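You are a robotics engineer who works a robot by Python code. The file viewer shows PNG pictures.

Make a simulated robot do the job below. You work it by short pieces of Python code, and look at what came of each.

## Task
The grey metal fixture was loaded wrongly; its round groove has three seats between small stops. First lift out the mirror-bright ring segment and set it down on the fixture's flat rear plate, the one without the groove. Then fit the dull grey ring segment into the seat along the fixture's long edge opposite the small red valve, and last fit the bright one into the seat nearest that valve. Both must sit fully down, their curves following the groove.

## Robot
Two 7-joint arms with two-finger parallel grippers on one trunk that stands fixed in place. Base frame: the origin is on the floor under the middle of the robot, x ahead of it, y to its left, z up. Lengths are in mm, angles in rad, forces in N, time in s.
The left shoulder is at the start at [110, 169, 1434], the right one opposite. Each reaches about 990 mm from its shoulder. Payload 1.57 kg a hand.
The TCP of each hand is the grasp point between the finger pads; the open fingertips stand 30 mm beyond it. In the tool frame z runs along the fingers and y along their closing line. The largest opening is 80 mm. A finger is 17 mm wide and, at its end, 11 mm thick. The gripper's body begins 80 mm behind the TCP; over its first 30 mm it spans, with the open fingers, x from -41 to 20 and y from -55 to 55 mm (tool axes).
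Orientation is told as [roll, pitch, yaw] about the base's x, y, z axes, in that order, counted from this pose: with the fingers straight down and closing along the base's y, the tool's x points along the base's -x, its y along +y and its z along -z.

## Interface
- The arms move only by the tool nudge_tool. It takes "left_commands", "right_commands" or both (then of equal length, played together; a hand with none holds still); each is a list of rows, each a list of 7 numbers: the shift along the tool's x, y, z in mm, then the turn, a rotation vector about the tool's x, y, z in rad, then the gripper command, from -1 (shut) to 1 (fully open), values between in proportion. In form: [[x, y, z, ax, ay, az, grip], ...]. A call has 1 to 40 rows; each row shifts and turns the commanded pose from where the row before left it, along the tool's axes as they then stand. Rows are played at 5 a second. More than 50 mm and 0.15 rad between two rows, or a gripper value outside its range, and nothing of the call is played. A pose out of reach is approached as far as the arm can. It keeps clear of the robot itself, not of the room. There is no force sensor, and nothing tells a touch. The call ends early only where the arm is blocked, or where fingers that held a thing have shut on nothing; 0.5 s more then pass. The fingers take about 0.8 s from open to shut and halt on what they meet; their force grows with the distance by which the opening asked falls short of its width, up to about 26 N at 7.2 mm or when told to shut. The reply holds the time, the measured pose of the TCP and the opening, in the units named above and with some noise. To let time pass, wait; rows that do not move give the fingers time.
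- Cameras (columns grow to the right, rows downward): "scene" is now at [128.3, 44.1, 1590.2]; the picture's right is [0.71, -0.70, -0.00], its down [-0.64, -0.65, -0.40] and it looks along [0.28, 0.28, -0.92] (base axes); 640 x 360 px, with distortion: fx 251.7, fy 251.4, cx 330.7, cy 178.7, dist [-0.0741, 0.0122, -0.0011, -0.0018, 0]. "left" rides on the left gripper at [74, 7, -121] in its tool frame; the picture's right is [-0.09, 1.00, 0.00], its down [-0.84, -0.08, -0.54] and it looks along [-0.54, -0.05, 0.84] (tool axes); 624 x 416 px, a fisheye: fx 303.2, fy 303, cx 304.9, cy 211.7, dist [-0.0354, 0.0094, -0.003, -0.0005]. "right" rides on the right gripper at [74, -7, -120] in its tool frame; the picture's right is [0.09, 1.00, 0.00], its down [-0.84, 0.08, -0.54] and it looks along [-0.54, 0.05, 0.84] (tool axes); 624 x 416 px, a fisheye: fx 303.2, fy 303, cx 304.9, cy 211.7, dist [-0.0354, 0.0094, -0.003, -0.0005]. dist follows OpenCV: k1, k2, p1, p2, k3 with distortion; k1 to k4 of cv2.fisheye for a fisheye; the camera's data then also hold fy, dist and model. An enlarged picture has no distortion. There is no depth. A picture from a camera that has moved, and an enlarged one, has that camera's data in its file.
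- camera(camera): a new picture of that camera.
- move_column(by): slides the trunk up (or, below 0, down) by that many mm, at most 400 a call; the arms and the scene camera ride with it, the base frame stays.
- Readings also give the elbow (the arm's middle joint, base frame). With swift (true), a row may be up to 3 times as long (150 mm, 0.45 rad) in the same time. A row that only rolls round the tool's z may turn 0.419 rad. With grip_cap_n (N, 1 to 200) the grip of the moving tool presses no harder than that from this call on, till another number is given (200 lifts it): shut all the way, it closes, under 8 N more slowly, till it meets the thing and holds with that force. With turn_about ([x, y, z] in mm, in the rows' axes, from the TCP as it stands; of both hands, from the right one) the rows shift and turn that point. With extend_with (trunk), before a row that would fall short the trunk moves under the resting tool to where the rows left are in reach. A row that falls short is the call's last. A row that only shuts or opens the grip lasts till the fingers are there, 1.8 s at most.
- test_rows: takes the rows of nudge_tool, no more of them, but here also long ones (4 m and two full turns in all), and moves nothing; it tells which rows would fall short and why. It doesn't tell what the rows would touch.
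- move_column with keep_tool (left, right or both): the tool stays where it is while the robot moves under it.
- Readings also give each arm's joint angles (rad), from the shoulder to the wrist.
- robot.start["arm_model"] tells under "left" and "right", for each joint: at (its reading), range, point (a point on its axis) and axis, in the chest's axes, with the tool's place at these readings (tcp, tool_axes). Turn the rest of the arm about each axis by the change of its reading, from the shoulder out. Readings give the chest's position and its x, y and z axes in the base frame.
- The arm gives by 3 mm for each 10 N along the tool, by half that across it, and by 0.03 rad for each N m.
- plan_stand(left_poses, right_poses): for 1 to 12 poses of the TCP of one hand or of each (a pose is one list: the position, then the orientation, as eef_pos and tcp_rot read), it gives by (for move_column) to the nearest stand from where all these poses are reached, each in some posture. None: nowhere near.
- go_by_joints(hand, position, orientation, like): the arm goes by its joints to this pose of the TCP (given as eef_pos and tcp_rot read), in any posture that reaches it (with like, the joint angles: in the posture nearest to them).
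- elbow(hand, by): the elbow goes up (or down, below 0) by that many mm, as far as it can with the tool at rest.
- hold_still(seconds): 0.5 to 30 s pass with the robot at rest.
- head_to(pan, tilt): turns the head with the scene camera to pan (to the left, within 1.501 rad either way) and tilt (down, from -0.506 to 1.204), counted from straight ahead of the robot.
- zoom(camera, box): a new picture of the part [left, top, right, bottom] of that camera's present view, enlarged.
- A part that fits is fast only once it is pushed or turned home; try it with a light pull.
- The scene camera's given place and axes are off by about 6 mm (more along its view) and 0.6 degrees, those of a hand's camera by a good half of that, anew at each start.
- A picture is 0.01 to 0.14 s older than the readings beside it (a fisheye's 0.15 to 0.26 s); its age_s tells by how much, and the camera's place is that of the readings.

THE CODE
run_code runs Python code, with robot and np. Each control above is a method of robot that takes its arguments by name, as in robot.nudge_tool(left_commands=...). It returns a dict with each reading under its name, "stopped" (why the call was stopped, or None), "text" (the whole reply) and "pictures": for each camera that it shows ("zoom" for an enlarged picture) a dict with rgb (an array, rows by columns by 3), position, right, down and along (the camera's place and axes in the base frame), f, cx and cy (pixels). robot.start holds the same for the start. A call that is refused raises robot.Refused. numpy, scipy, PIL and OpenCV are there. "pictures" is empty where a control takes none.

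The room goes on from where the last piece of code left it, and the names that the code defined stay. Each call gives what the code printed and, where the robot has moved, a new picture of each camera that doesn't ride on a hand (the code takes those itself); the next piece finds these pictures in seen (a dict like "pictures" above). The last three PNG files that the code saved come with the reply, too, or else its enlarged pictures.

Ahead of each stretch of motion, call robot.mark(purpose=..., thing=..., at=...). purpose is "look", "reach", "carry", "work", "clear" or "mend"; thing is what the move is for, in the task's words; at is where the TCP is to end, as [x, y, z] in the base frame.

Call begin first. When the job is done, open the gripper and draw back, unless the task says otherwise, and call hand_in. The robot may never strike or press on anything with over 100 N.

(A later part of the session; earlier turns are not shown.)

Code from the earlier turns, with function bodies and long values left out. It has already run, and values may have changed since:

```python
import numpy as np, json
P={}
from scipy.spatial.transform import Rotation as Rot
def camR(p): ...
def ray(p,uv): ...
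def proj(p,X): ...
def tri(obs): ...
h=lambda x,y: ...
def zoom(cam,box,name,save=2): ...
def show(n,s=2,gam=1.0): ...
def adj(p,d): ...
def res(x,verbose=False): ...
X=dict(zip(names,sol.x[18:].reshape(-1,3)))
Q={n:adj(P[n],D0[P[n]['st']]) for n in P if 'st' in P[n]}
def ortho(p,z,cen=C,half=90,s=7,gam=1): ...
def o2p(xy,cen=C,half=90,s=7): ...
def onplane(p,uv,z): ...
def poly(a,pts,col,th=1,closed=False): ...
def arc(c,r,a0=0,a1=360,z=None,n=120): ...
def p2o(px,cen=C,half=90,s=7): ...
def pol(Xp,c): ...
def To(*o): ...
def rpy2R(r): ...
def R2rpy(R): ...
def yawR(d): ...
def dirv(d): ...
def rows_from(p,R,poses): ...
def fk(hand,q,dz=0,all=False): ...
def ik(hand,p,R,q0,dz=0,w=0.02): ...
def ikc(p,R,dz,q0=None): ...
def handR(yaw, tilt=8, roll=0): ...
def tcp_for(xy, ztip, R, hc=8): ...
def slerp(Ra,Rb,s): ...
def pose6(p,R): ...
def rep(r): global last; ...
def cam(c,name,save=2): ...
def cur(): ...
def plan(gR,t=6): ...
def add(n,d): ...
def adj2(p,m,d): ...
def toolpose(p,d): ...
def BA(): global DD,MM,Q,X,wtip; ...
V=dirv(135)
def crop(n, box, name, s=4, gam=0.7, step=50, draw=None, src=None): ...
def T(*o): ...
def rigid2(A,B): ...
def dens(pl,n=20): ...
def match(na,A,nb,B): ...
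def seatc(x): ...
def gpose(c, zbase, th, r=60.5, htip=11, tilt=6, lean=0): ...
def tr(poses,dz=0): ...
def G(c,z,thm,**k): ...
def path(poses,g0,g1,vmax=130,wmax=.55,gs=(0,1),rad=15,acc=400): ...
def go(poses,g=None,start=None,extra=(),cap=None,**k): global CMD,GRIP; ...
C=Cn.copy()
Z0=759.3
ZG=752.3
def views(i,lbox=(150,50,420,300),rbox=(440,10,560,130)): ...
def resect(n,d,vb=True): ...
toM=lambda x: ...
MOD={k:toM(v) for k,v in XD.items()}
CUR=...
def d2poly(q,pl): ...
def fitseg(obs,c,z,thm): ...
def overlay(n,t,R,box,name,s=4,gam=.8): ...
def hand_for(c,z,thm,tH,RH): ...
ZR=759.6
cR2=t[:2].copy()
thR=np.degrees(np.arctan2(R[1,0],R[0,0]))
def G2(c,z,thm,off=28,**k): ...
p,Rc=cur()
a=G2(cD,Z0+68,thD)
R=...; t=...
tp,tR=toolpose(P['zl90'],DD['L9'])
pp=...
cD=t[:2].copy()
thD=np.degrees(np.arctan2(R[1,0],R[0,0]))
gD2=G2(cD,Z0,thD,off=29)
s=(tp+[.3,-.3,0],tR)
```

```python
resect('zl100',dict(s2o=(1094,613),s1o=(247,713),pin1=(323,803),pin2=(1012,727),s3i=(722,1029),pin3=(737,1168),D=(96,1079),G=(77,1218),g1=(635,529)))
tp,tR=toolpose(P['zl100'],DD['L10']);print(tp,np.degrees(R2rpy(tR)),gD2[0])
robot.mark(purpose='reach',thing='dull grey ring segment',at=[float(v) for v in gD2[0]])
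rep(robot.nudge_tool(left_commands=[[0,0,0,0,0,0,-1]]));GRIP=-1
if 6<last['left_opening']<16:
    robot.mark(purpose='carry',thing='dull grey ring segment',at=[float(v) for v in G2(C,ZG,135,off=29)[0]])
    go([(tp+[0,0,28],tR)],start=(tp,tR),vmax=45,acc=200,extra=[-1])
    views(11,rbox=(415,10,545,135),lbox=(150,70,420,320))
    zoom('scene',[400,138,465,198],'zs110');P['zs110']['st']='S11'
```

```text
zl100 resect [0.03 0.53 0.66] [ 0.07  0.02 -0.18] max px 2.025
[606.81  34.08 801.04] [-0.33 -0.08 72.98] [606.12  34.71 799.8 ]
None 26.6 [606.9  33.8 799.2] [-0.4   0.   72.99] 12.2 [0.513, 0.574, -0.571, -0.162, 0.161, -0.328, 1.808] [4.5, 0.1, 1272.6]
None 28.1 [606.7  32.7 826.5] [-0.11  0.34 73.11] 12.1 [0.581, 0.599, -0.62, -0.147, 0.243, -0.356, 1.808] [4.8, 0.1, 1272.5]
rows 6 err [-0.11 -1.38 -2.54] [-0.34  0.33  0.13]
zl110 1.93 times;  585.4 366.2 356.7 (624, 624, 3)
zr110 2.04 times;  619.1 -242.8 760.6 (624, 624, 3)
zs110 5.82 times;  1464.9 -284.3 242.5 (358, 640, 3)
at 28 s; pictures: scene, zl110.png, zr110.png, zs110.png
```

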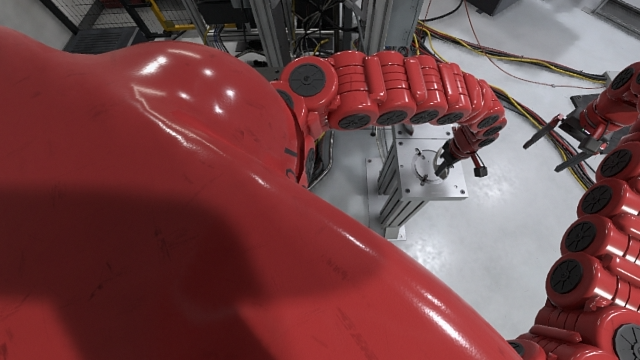

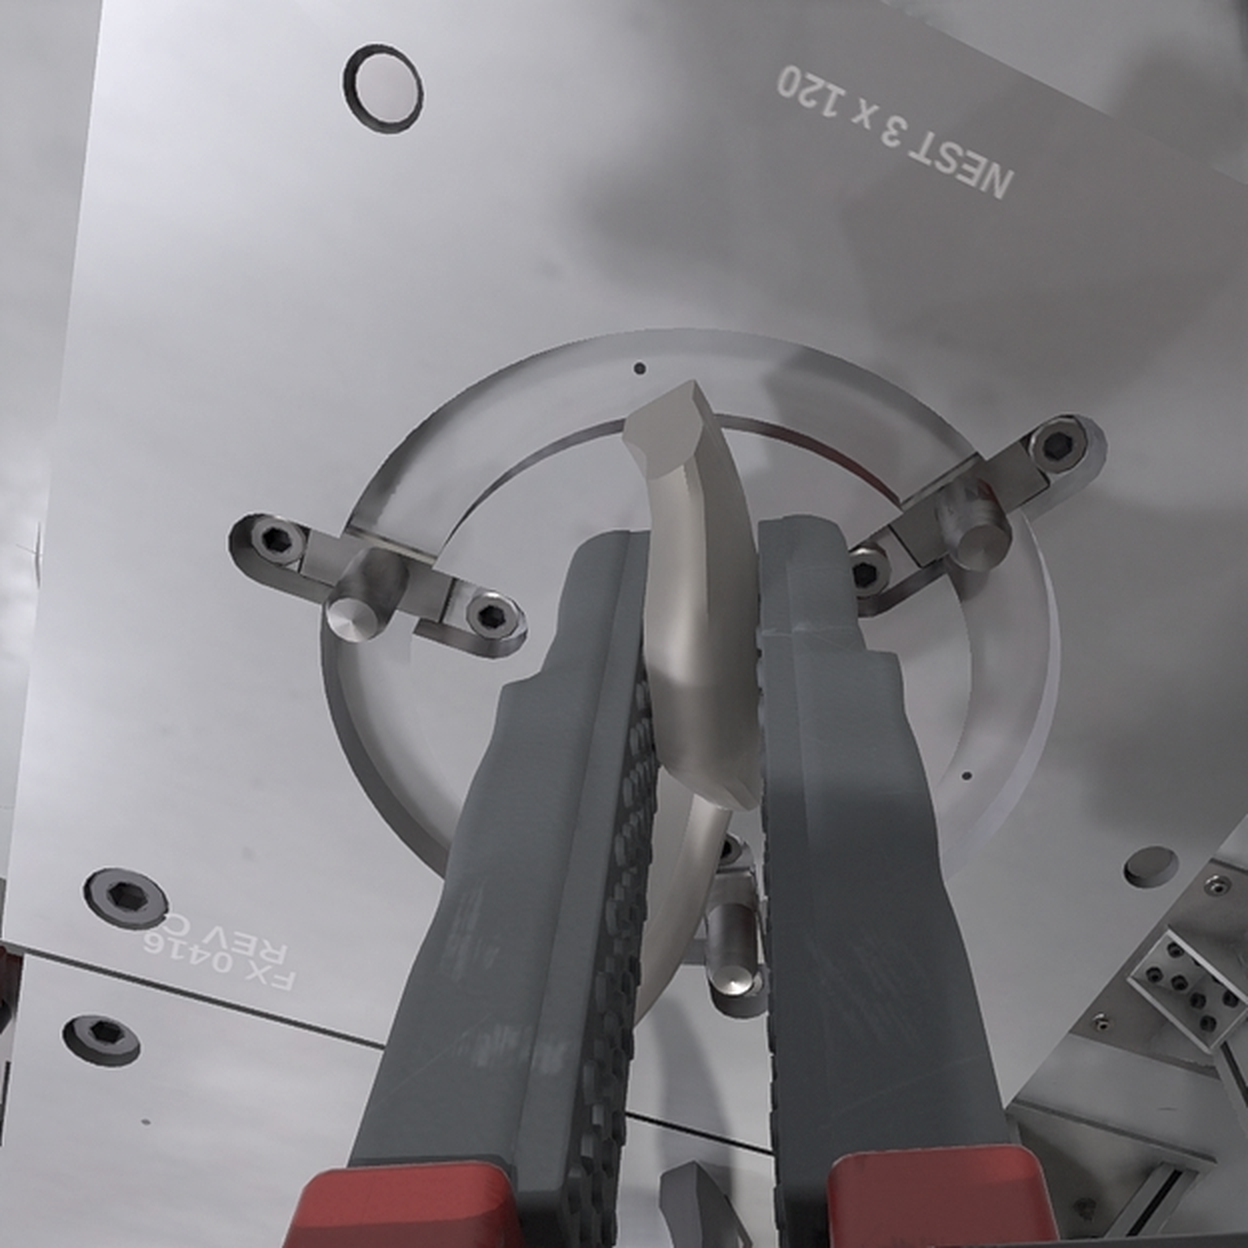

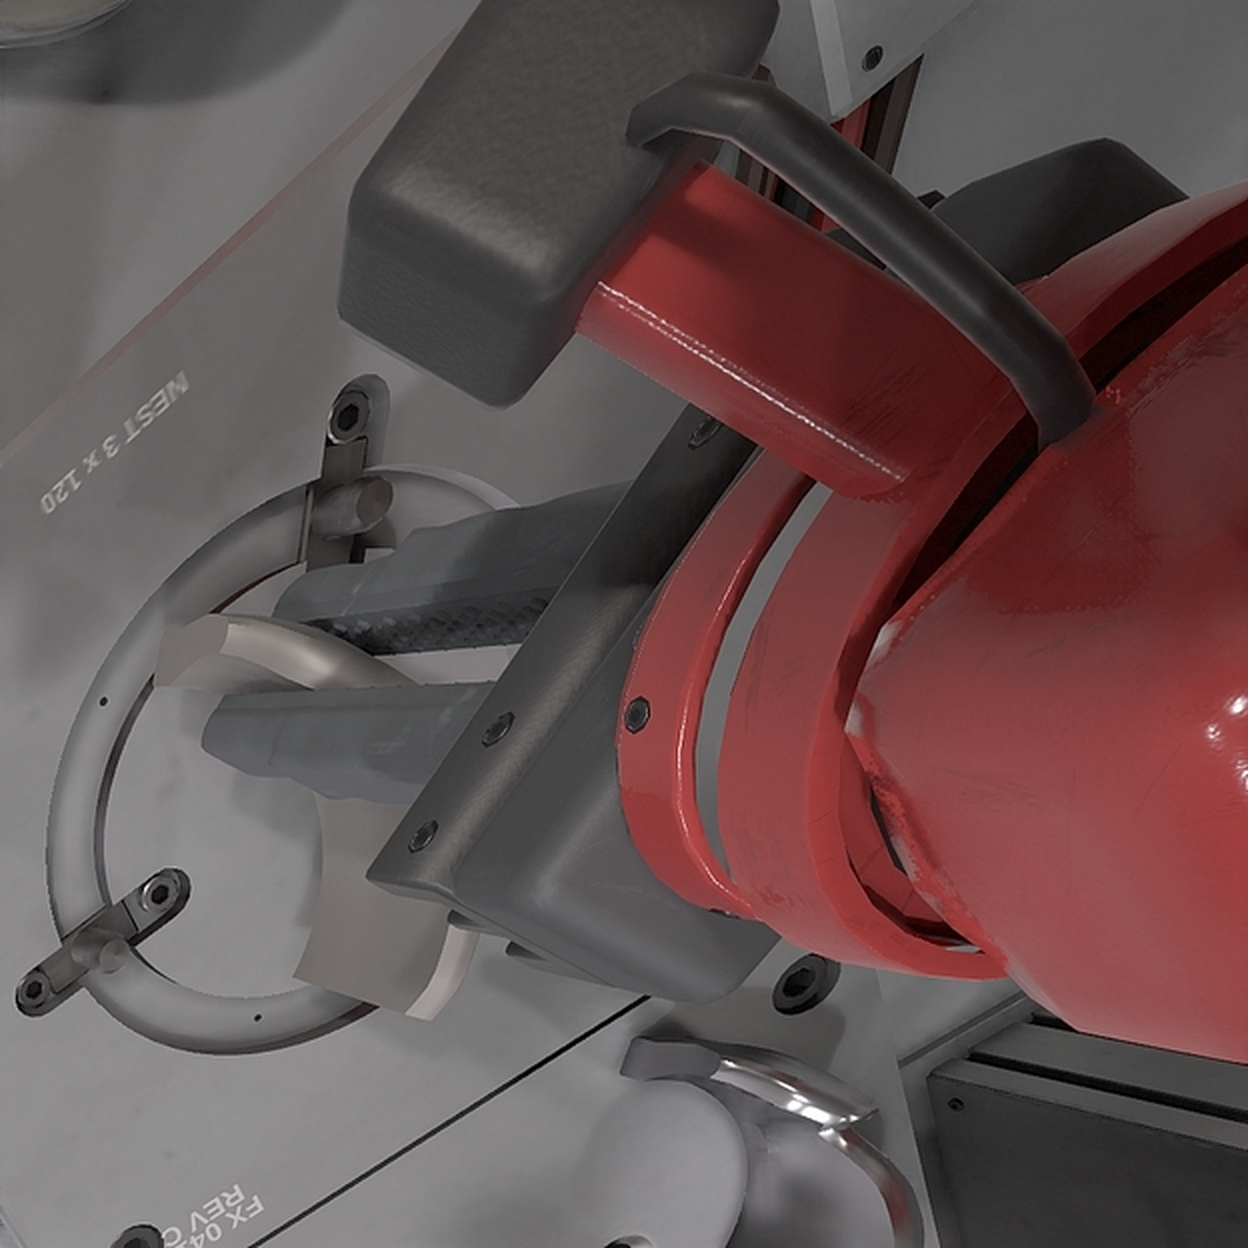

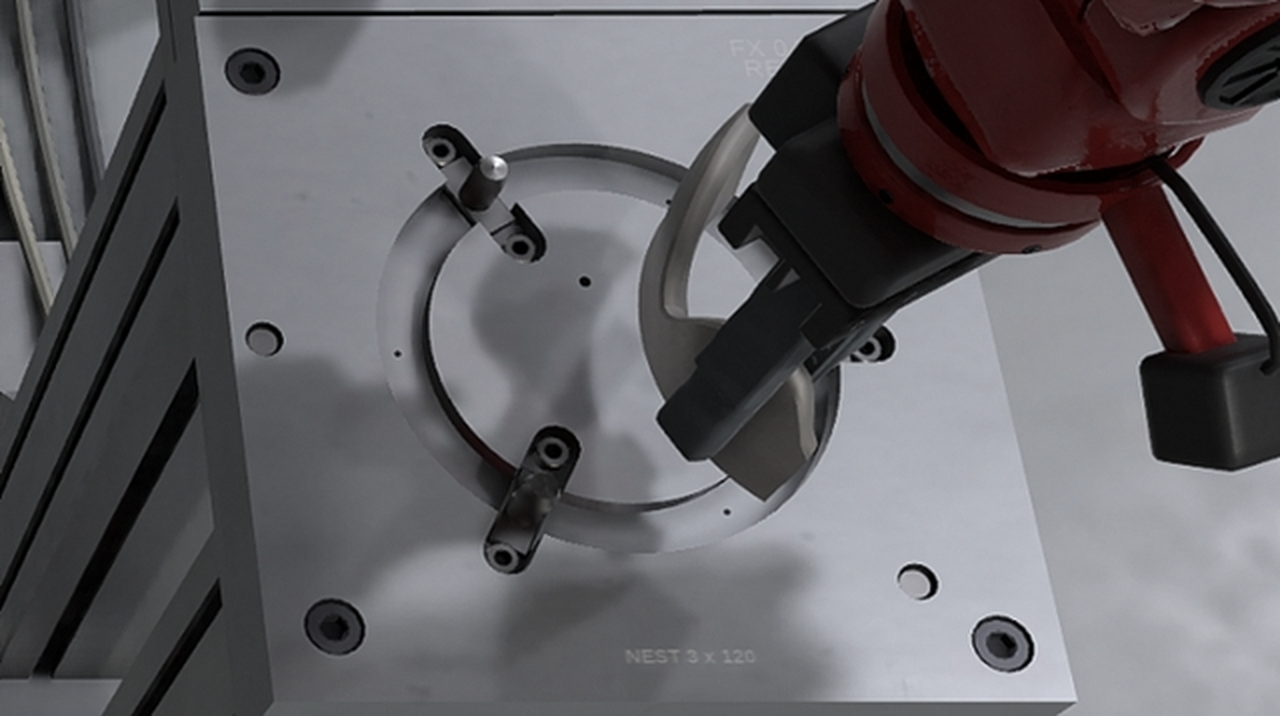

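```python
resect('zl110',dict(s2o=(1058,446),s1o=(279,540),pin1=(352,620),pin2=(982,546),s1i=(492,616),s2i=(865,575),pin3=(733,981),D=(127,898),G=(103,1038),g1=(640,368.5),g3=(967,775.5)))
RF9=dict(s2o=(349,414),pin2=(372,502),g1=(103.5,701.5),g2=(257.5,1017.5),s1i=(160,893),s1o=(34,991),E=(803,983))
resect('zr110',RF9)
SF9=dict(A=(334,628),B=(1002,645),C=(252,72),s3o=(441,150),s3i=(520,247),pin3=(494,167),cen=(585,281.5),g3=(397.5,354),g1=(727,512),s2i=(553,451),s2o=(502,557))
resect('zs110',SF9)
t,R=fitseg([('zl110','nbo',694,379),('zl110','nbi',624,421),('zl110','nti',648,478),('zl110','ic',680,860),('zr110','nbi',154,685),('zr110','nbo',166,631),('zr110','fbi',293,978),('zr110','fti',406,1013),('zr110','ib',322,850),('zs110','nbo',765,501),('zs110','ob',639,300),('zs110','ob',655,385)],cD,Z0-1,thD)
tp,tR=toolpose(P['zl110'],DD['L11']);print(tp,np.degrees(R2rpy(tR)))
tH=tR.T@(t-tp);RH=tR.T@R
for sx in (1,-1):
    for sy in (1,-1):w=R.T@(tp+tR@[8*sx,6*sy,30]-t);print(sx,sy,w,pol(w,np.zeros(2)))
overlay('zs110',t,R,(600,80,900,540),'c1',4);overlay('zr110',t,R,(100,560,550,1060),'c2')
seatB=hand_for(C+.8*V,ZG-1,135.4,tH,RH);print(seatB[0],np.degrees(R2rpy(seatB[1])))
for hgt in [24,28,34]:
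    pts=path([(tp,tR),(seatB[0]+[0,0,hgt],seatB[1]),(seatB[0]+[0,0,0],seatB[1])],-1,-1,vmax=40,rad=5)
    print(hgt,robot.test_rows(left_commands=rows_from(tp,tR,pts))['text'])
```

```text
zl110 resect [-0.2   0.27 -0.45] [-0.06 -0.02  0.  ] max px 1.46
zr110 resect [-0.14 -0.76  0.21] [-0.04  0.04  0.05] max px 0.97
zs110 resect [ 0.08 -0.06 -0.12] [ 0.01  0.02 -0.03] max px 0.51
res [-0.3  0.3  2.4 -2.4  0.1  1.3 -0.4 -0.5  0.1 -1.   0.5  0.5 -0.2 -0.  -0.1  0.5 -0.6  0.3 -0.4 -0.9]
rot about radial,tangent,z [ 1.52 -1.56  1.77]
 base -52 r,th [58.79  2.65] h 25.61
 base 0 r,th [58.98  1.3 ] h 27.4
 base 52 r,th [58.04  0.33] h 27.97
[606.32  34.23 826.28] [-0.09  0.31 73.09]
1 1 [51.74 37.61  9.81] [63.97 36.01]
1 -1 [41.07 32.14 10.26] [52.15 38.04]
-1 1 [59.05 23.38  9.89] [63.51 21.6 ]
-1 -1 [48.38 17.9  10.34] [51.58 20.31]
[569.95  86.66 791.35] [-2.18 -0.29 72.57]
24 left hand would fall short: row 4, 5, 6, 7, 8 (row 4: joint 2, 3 at its end (1 is at the shoulder); short by 8.0 mm and 0.0 rad; another posture of the arm reaches the last pose; with extend_with the robot looks for a place from which the rows are in reach)
28 left hand would fall short: row 4, 5, 6, 7, 8 (row 4: joint 2, 3 at its end (1 is at the shoulder); short by 8.0 mm and 0.0 rad; another posture of the arm reaches the last pose; with extend_with the robot looks for a place from which the rows are in reach)
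34 left hand would fall short: row 4, 5, 6, 7, 8 (row 4: joint 2, 3 at its end (1 is at the shoulder); short by 10.0 mm and 0.017 rad; another posture of the arm reaches the last pose; with extend_with the robot looks for a place from which the rows are in reach)
at 28 s; pictures: scene, c1.png, c2.png
```

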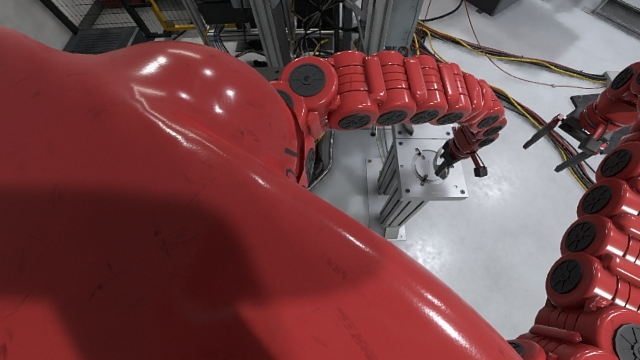

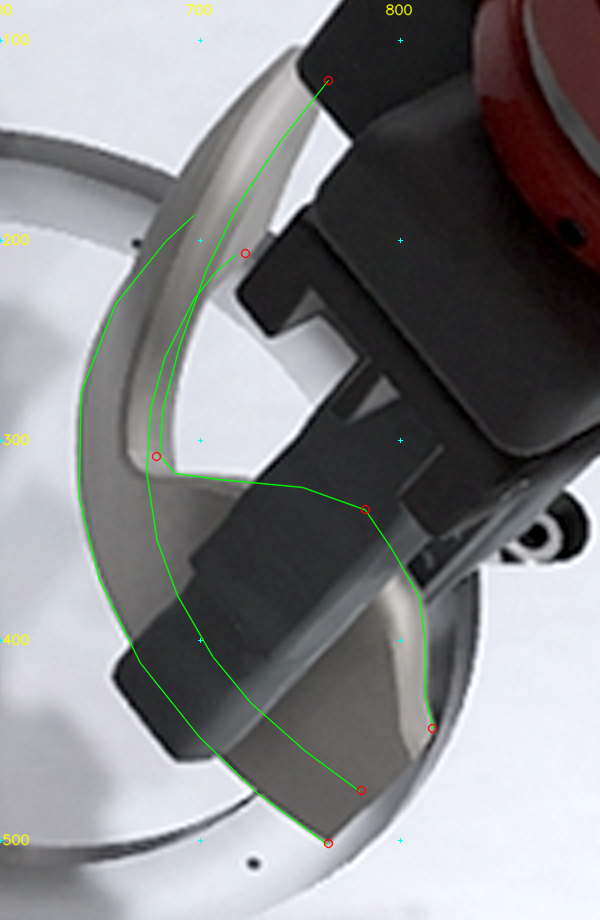

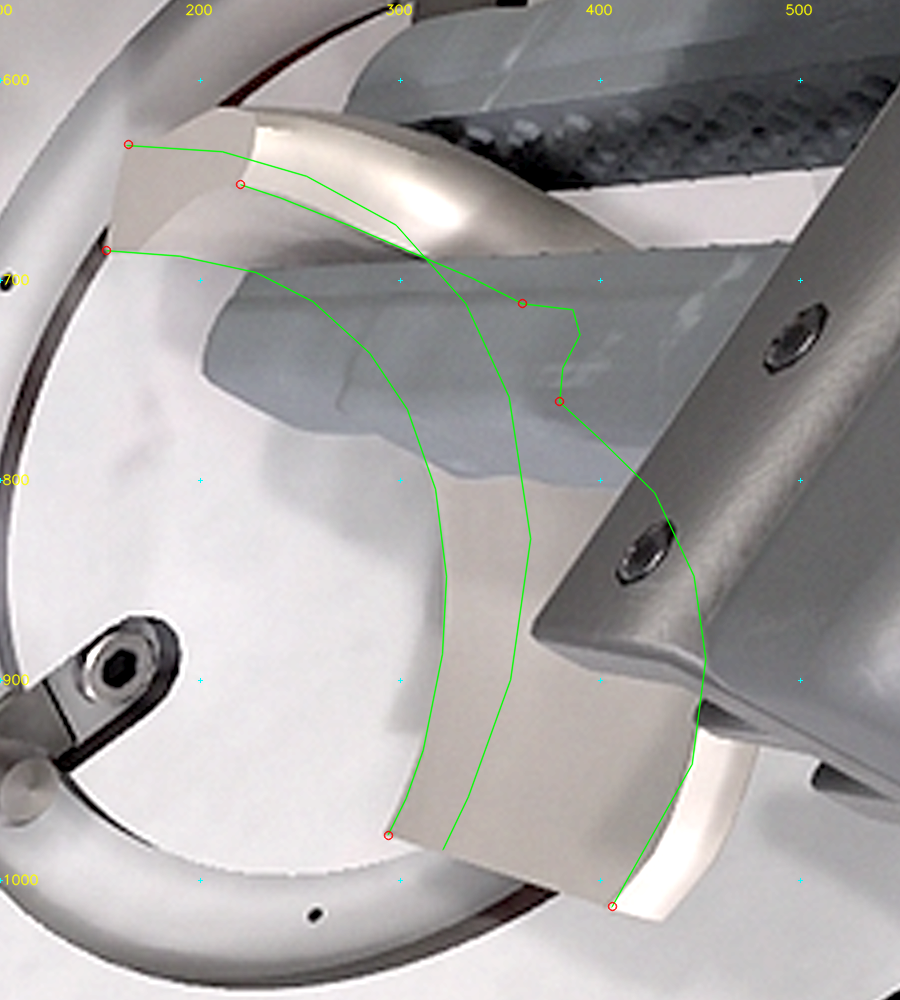

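```python
def trf(poses,dz=0,step=25):
    P0=[(tp,tR)]+[(p-[0,0,dz],R) for p,R in poses];out=[];idx=[]
    for (p0,Ra),(p1,Rb) in zip(P0[:-1],P0[1:]):
        n=max(1,int(np.ceil(np.linalg.norm(p1-p0)/step)))
        out+=[(p0+(p1-p0)*i/n,slerp(Ra,Rb,i/n),-1) for i in range(1,n+1)];idx.append(len(out))
    return idx,robot.test_rows(left_commands=rows_from(tp,tR,out))['text'][:210]
upz=lambda P_,z:(P_[0]+[0,0,z],P_[1])
k=dict(off=29,lean=2)
for dz in [0,10,20,30,40,55,70]:
    print(dz,trf([(tp,tR),upz(seatB,32),upz(seatB,-2),upz(seatB,52),G2(cR2,ZR+56,thR,**k),G2(cR2,ZR,thR,**k),G2(cR2,ZR+60,thR,**k),G2(C,ZG+50,15,**k),G2(C,ZG-2,15,**k)],dz,step=22))
```

```text
0 ([1, 4, 6, 9, 17, 20, 23, 28, 31], 'left hand would fall short: row 3, 4, 5, 6, 7, 8, 9, 10, 11, 12, 13 (row 3: joint 2, 3 at its end (1 is at the shoulder); short by 22.0 mm and 0.017 rad; another posture of the arm reaches the last pose; with e')
10 ([1, 4, 6, 9, 17, 20, 23, 28, 31], 'left hand would fall short: row 3, 4, 5, 6, 7, 8, 9, 10, 11, 12 (row 3: joint 2, 3 at its end (1 is at the shoulder); short by 16.0 mm and 0.017 rad; another posture of the arm reaches the last pose; with exten')
20 ([1, 4, 6, 9, 17, 20, 23, 28, 31], 'left hand would fall short: row 3, 4, 5, 7, 8, 9, 10, 11, 12 (row 3: joint 2, 3 at its end (1 is at the shoulder); short by 8.0 mm and 0.0 rad; another posture of the arm reaches the last pose; with extend_with')
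30 ([2, 5, 7, 10, 18, 21, 24, 29, 32], 'left hand would fall short: row 5, 6, 9, 10, 11, 12 (row 5: joint 2, 3 at its end (1 is at the shoulder); short by 22.0 mm and 0.017 rad; another posture of the arm reaches the last pose; with extend_with the r')
40 ([2, 5, 7, 10, 18, 21, 24, 29, 32], 'left hand would fall short: row 5, 9, 10, 11, 12 (row 5: joint 2, 3, 4 at its end (1 is at the shoulder); short by 12.0 mm and 0.017 rad; another posture of the arm reaches the last pose; with extend_with the r')
55 ([3, 6, 8, 11, 19, 22, 25, 30, 33], 'left hand would fall short: row 11, 12 (row 11: joint 2, 3, 4 at its end (1 is at the shoulder); short by 14.0 mm and 0.0 rad; another posture of the arm reaches the last pose; with extend_with the robot looks ')
70 ([4, 7, 9, 12, 20, 23, 26, 31, 34], 'every row is in reach')
at 28 s; pictures: scene
```

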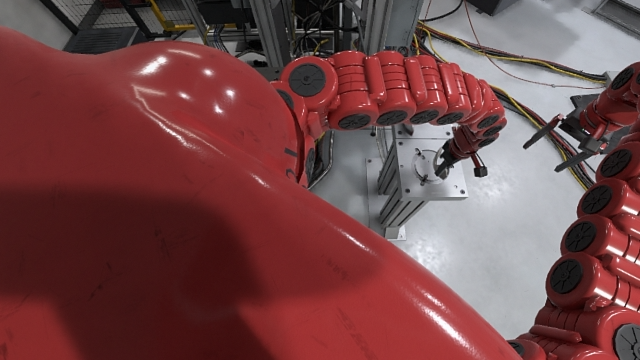

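```python
for dz in [65,80,95]:
    print(dz,trf([(tp,tR),upz(seatB,32),upz(seatB,-2),upz(seatB,52),G2(cR2,ZR+56,thR,**k),G2(cR2,ZR,thR,**k),G2(cR2,ZR+60,thR,**k),G2(C,ZG+50,15,**k),G2(C,ZG-2,15,**k)],dz,step=22))
robot.mark(purpose='carry',thing='dull grey ring segment',at=[float(v) for v in seatB[0]])
rep(robot.move_column(by=70,keep_tool='left'))
p,Rc=cur()
if np.linalg.norm(p-tp)<8 and last['left_opening']>10:
  if go([upz(seatB,33),upz(seatB,25)],vmax=60,rad=8,acc=200,extra=[-1]):
    views(12,rbox=(395,0,525,125),lbox=(150,70,420,320))
    zoom('scene',[395,145,455,203],'zs120');P['zs120']['st']='S12'
```

```text
65 ([3, 6, 8, 11, 19, 22, 25, 30, 33], 'left hand would fall short: row 11 (row 11: joint 2, 3, 4 at its end (1 is at the shoulder); short by 7.0 mm and 0.0 rad; the last pose is in reach with the trunk moved by -50.0 mm; with extend_with the robot l')
80 ([4, 7, 9, 12, 20, 23, 26, 31, 34], "left hand would fall short: row 34 (row 34: the arm can't take that pose from this posture; short by 16.0 mm and 0.0 rad; the last pose is in reach with the trunk moved by -50.0 mm; with extend_with the robot l")
95 ([5, 8, 10, 13, 21, 24, 27, 32, 35], "left hand would fall short: row 24, 34, 35 (row 24: the arm can't take that pose from this posture; short by 17.0 mm and 0.0 rad; the last pose is in reach with the trunk moved by -50.0 mm; with extend_with the")
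None 29.9 [607.   32.8 826.3] [-0.17  0.   73.11] 12.1 [0.405, 0.524, -0.471, -0.161, -0.002, -0.309, 1.817] [5.1, 0.5, 1343.9]
None 31.8 [570.5  87.2 817.2] [-1.66 -0.4  72.54] 12.1 [0.59, 0.595, -0.627, -0.251, 0.316, -0.209, 1.669] [5.8, 0.3, 1344.5]
rows 9 err [0.55 0.54 0.85] [ 0.26  0.46 -0.03]
zl120 1.93 times;  585.4 366.2 356.7 (624, 624, 3)
zr120 2.26 times;  684.3 -217.3 821.2 (624, 624, 3)
zs120 6.04 times;  1520.0 -259.3 207.7 (358, 640, 3)
at 32 s; pictures: scene, zl120.png, zr120.png, zs120.png
```

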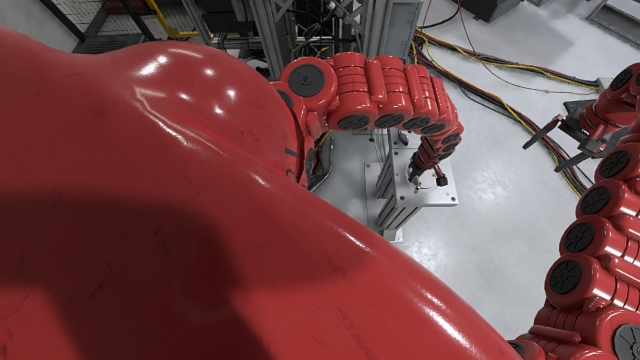

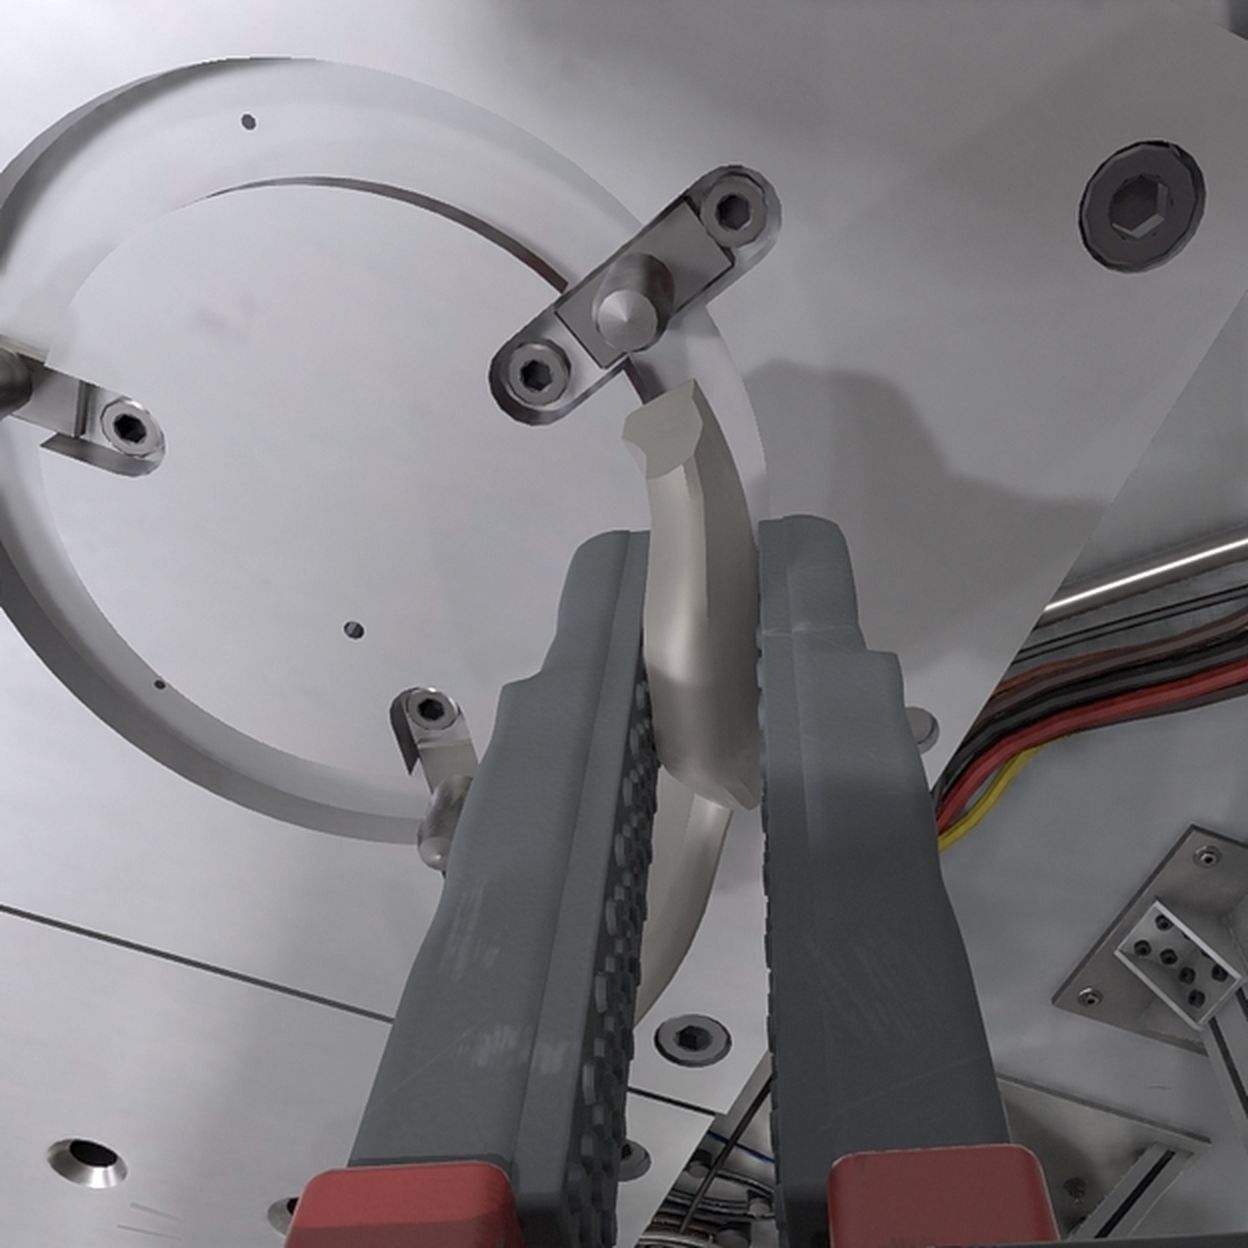

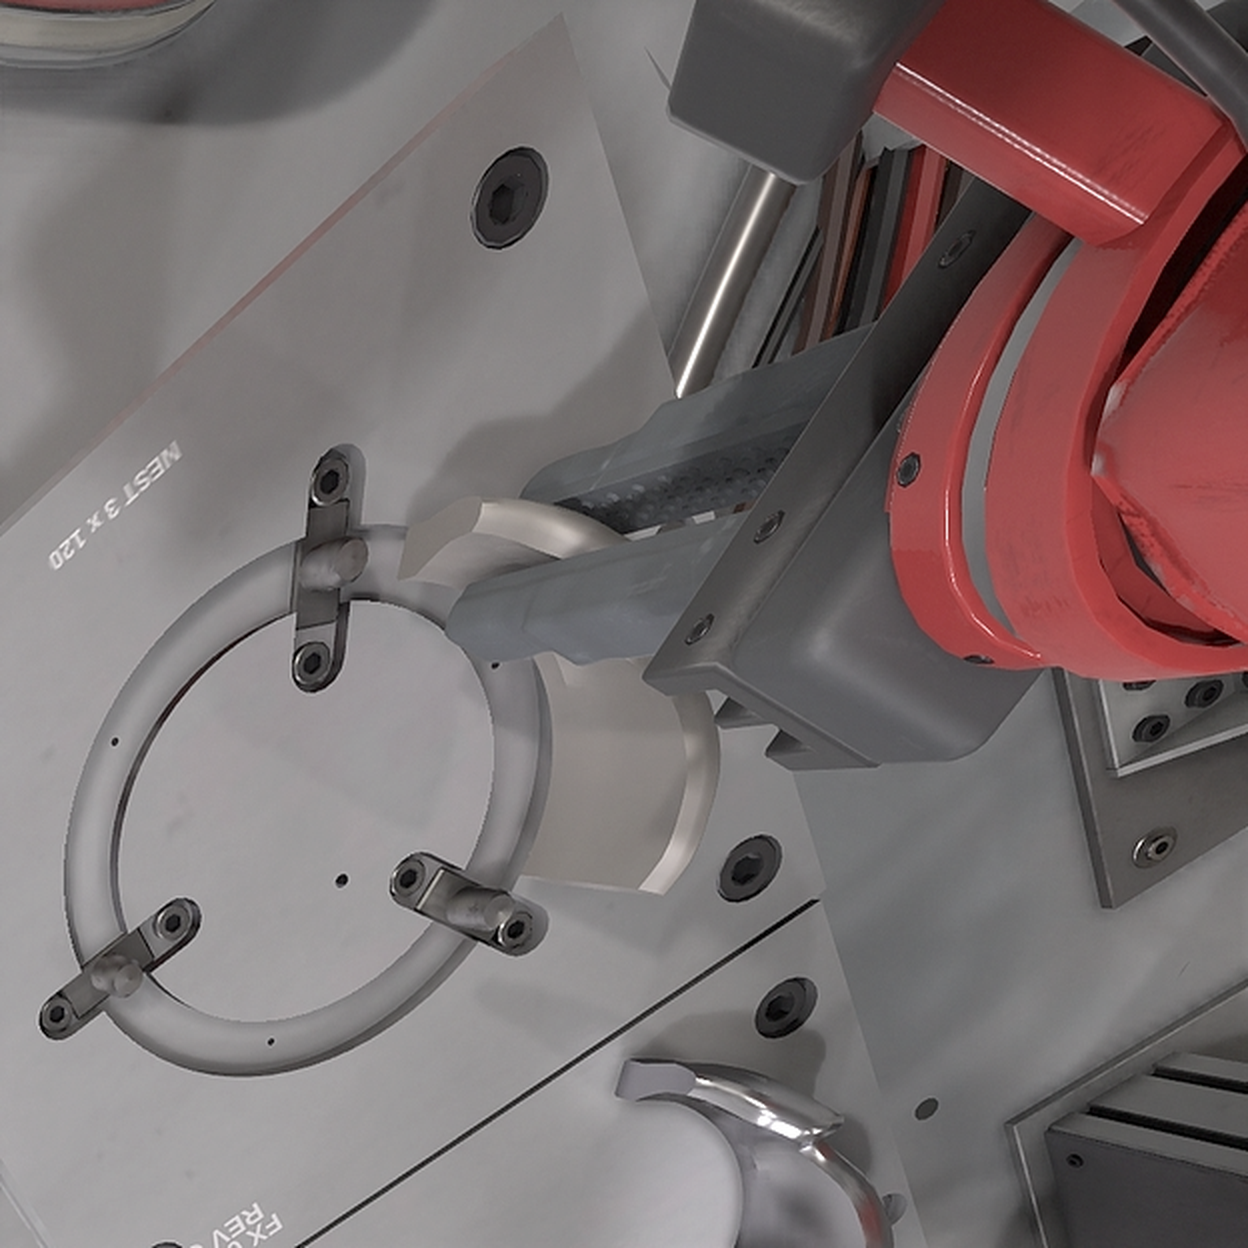

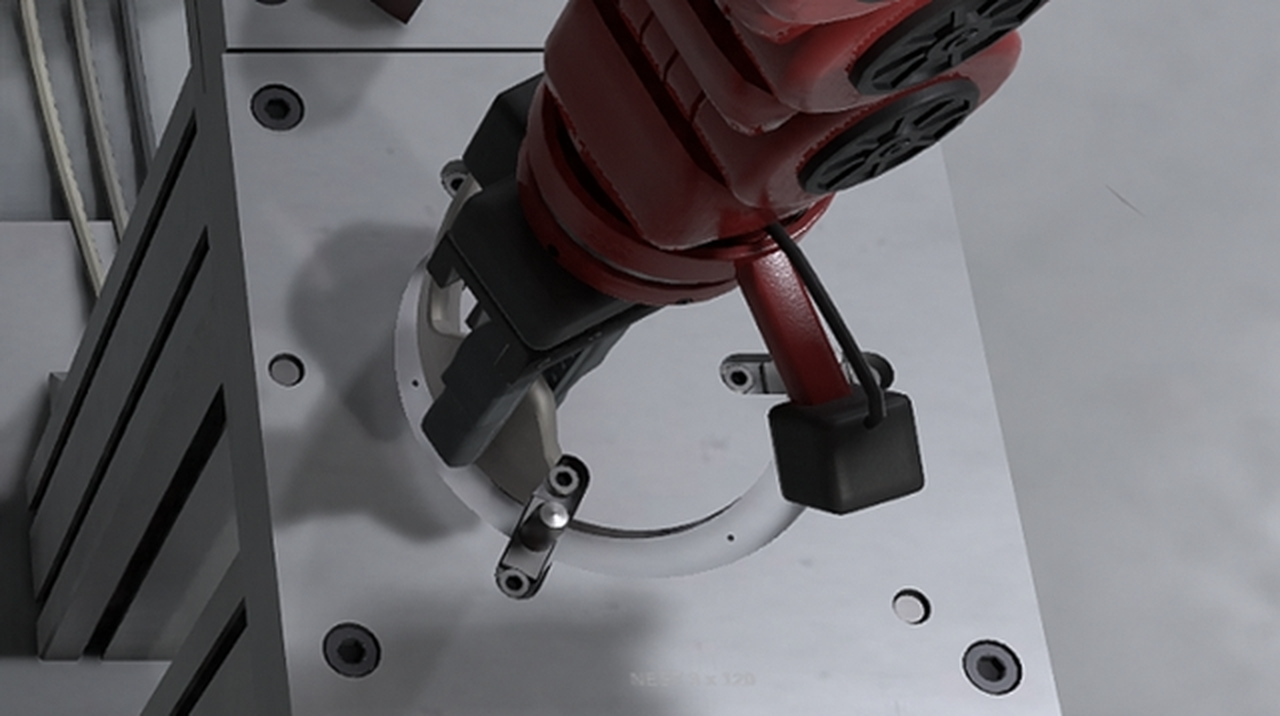

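```python
resect('zl120',dict(s2o=(735,210),pin2=(628,319),s1i=(129,428),s2i=(536,375),s3i=(431,709),g1=(249,121.5),g2=(160,684),cen=(354,630),A=(1140,207),C=(693,1039),h2=(87,1163)))
RF12=dict(A=(507,199),s2o=(328,481),pin2=(349,556),s2i=(313,663),g1=(115,741.5),g2=(271,1041.5),s1i=(175,922),s1o=(57,1016),cen=(341.5,880),s3i=(408,878),s3o=(516,930),C=(748,868),E=(784,1008))
resect('zr120',RF12)
SF12=dict(A=(352,651),B=(992,668),C=(277,108),g3=(415,383),g1=(731,538),s2i=(565,479),s2o=(514,582),pin2=(554,514),s1i=(739,377))
resect('zs120',SF12)
t,R=fitseg([('zl120','nbo',694,379),('zl120','nbi',627,418),('zl120','nti',648,478),('zl120','ic',680,860),('zr120','nbi',398,577),('zr120','nbo',409,527),('zr120','fbi',522,875),('zr120','fti',638,890),('zr120','ib',552,740),('zs120','ob',418,320),('zs120','ob',500,487)],C,ZG-1,135)
tp,tR=toolpose(P['zl120'],DD['L12']);print(tp,np.degrees(R2rpy(tR)))
tH2=tR.T@(t-tp);RH2=tR.T@R;print(tH,tH2,np.degrees(Rot.from_matrix(RH2@RH.T).as_rotvec()))
def clear(t,R,thm):
    for k in ['ib','ob']:
        w=np.array([pol(v,C) for v in CUR[k]@R.T+t]);print(k,w[:,0].round(1),'ends',((w[[0,-1],1]-thm+180)%360-180).round(1))
clear(t,R,135)
seatB2=hand_for(C+.8*V,ZG-1,135.4,tH2,RH2);print(seatB[0],seatB2[0],np.degrees(R2rpy(seatB2[1])))
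clear(np.r_[C+.8*V,0],Rot.from_euler('z',np.radians(135.4)).as_matrix(),135)
dr=[(proj(Q['zr120'],arc(C,r_,z=Z0)),(255,0,0)) for r_ in (50.5,66)]
crop('zr120',(40,430,760,1110),'c1',4,1,100,dr)
for n,pts in [('zl120',[(627,357),(706,303),(567,288),(641,224),(765,480),(300,57),(320,190)]),('zr120',[(494,740),(350,599),(360,524),(65,880),(120,880)])]:
    print([pol(onplane(Q[n],h(*q),Z0),C).round(1).tolist() for q in pts])
```

```text
zl120 resect [0.7  0.78 1.73] [0.02 0.04 0.08] max px 1.035
zr120 resect [ 0.28  0.4  -0.23] [0.02 0.03 0.08] max px 1.96
zs120 resect [-0.07 -0.04  0.03] [ 0.03  0.02 -0.06] max px 0.58
res [ 0.2 -0.2  1.5 -1.6 -0.1  0.4 -1.3 -0.2  1.3  0.5  0.2 -0.   0.3  0.3 -0.9  0.3  0.3 -1.9]
rot about radial,tangent,z [ 0.23 -0.72  0.3 ]
 base -52 r,th [59.45  1.4 ] h 26.26
 base 0 r,th [59.6  -0.49] h 26.72
 base 52 r,th [58.18 -1.83] h 26.62
[569.84  87.97 818.91] [-1.81 -0.37 72.54]
[ -1.79 -56.79  42.25] [ -1.85 -56.73  43.43] [-0.37 -0.04  0.09]
ib [53.1 53.1 53.8 54.2 54.5 54.7 54.8 54.9 55.2 55.8 56.  55.9] ends [ 50.1 -51.6]
ob [63.1 63.2 63.5 64.2 64.4 64.5 64.7 64.3 63.9 64. ] ends [ 50.6 -51.9]
[569.95  86.66 791.35] [569.68  86.62 792.16] [-2.55 -0.25 72.65]
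ib [52.9 52.7 53.1 53.3 53.4 53.4 53.4 53.4 53.6 54.2 54.5 54.5] ends [ 51.8 -52. ]
ob [62.9 62.8 62.8 63.2 63.2 63.2 63.2 62.8 62.5 62.5] ends [ 52.  -52.2]
[[52.0, 188.5], [66.1, 189.0], [51.7, 202.6], [65.6, 201.0], [65.5, 164.3], [65.8, 244.0], [49.7, 243.6]]
[[50.7, 118.3], [50.9, 187.3], [66.2, 188.6], [65.1, 286.7], [49.8, 290.3]]
at 32 s; pictures: c1.png
```

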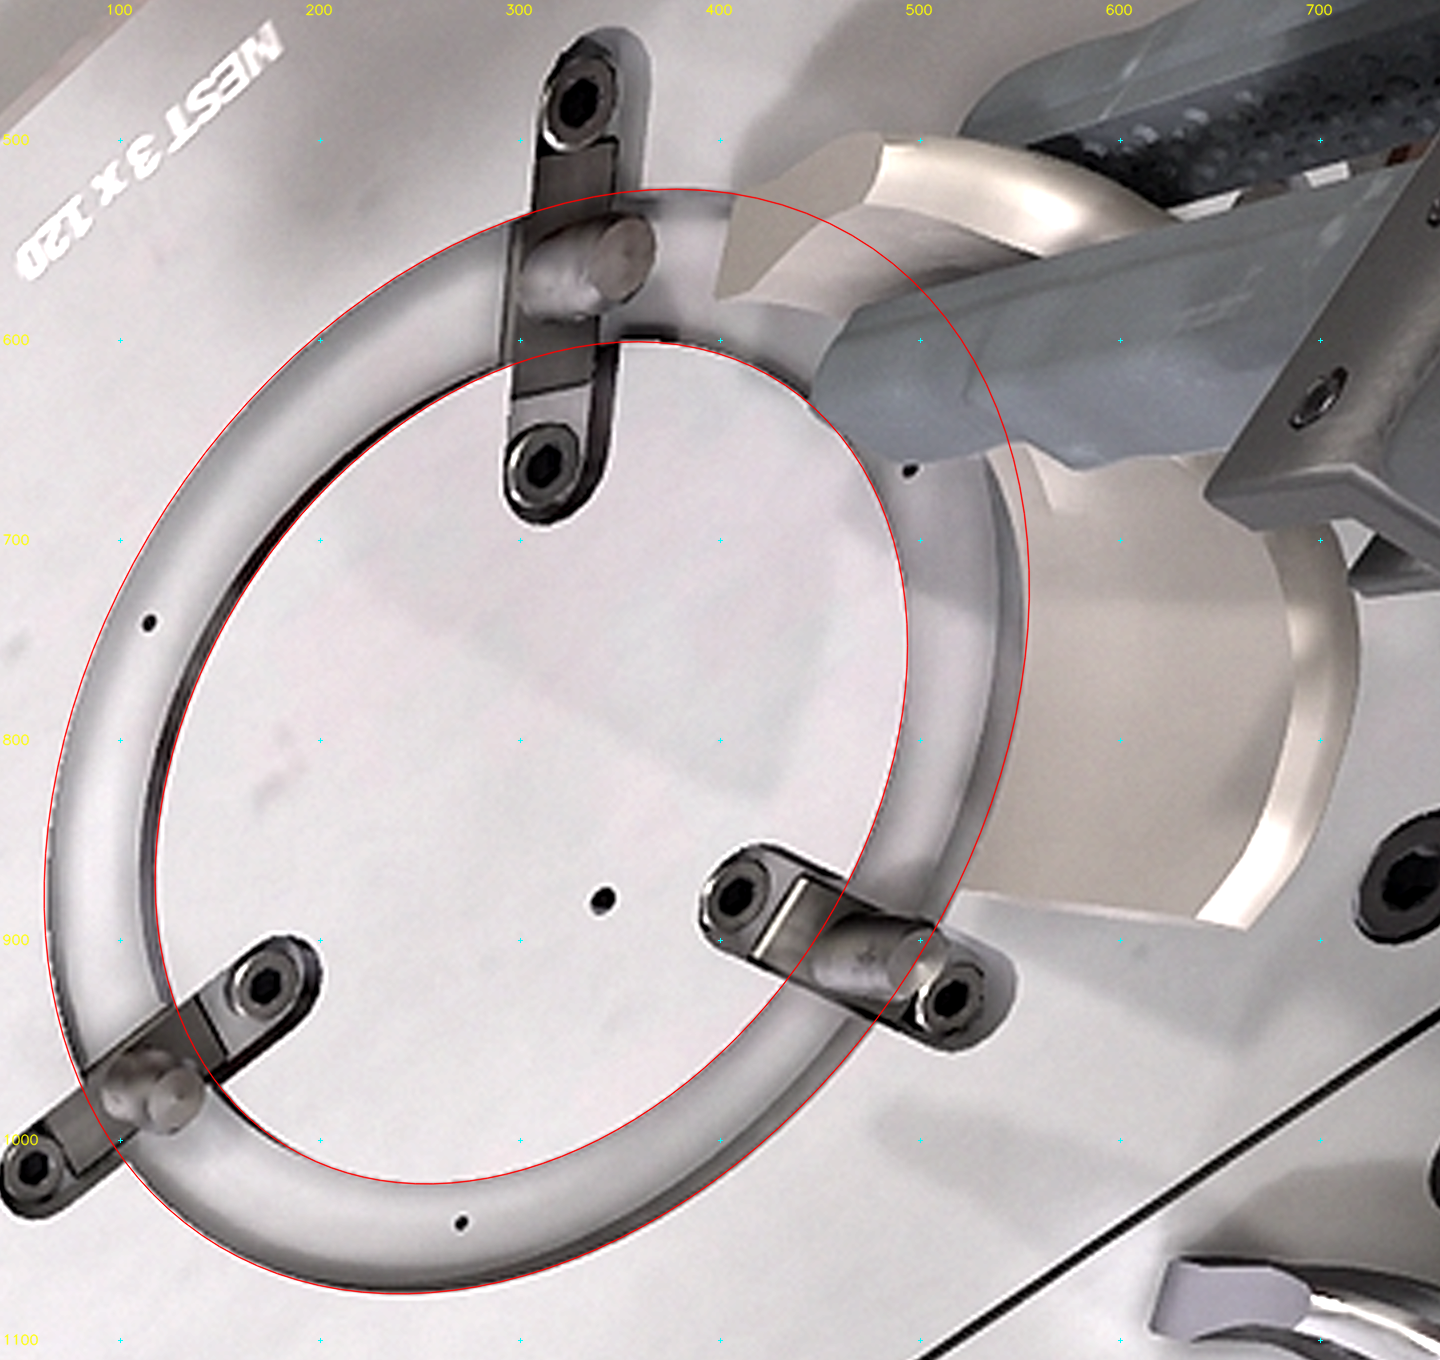

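```python
seatB2=hand_for(C+.2*V,ZG-1,135.3,tH2,RH2);print(seatB2[0])
robot.mark(purpose='carry',thing='dull grey ring segment',at=[float(v) for v in seatB2[0]])
if go([upz(seatB2,20),upz(seatB2,-2)],start=(tp+[.1,-.2,-.4],tR),vmax=22,rad=4,acc=100,extra=[-1]):
    views(13,rbox=(395,0,525,125),lbox=(150,70,420,320))
    zoom('scene',[395,145,455,203],'zs130');P['zs130']['st']='S13'
```

```text
[570.13  86.29 792.16]
None 33.9 [569.9  85.3 793.3] [-2.64 -0.46 72.48] 12.1 [0.538, 0.56, -0.562, -0.255, 0.148, -0.187, 1.726] [3.2, -0.2, 1343.1]
rows 9 err [-0.23 -0.99  3.14] [ 0.18 -0.14 -0.07]
zl130 1.93 times;  585.4 366.2 356.7 (624, 624, 3)
zr130 2.26 times;  684.3 -217.3 821.2 (624, 624, 3)
zs130 6.04 times;  1520.0 -259.3 207.7 (358, 640, 3)
at 34 s; pictures: scene, zl130.png, zr130.png, zs130.png
```

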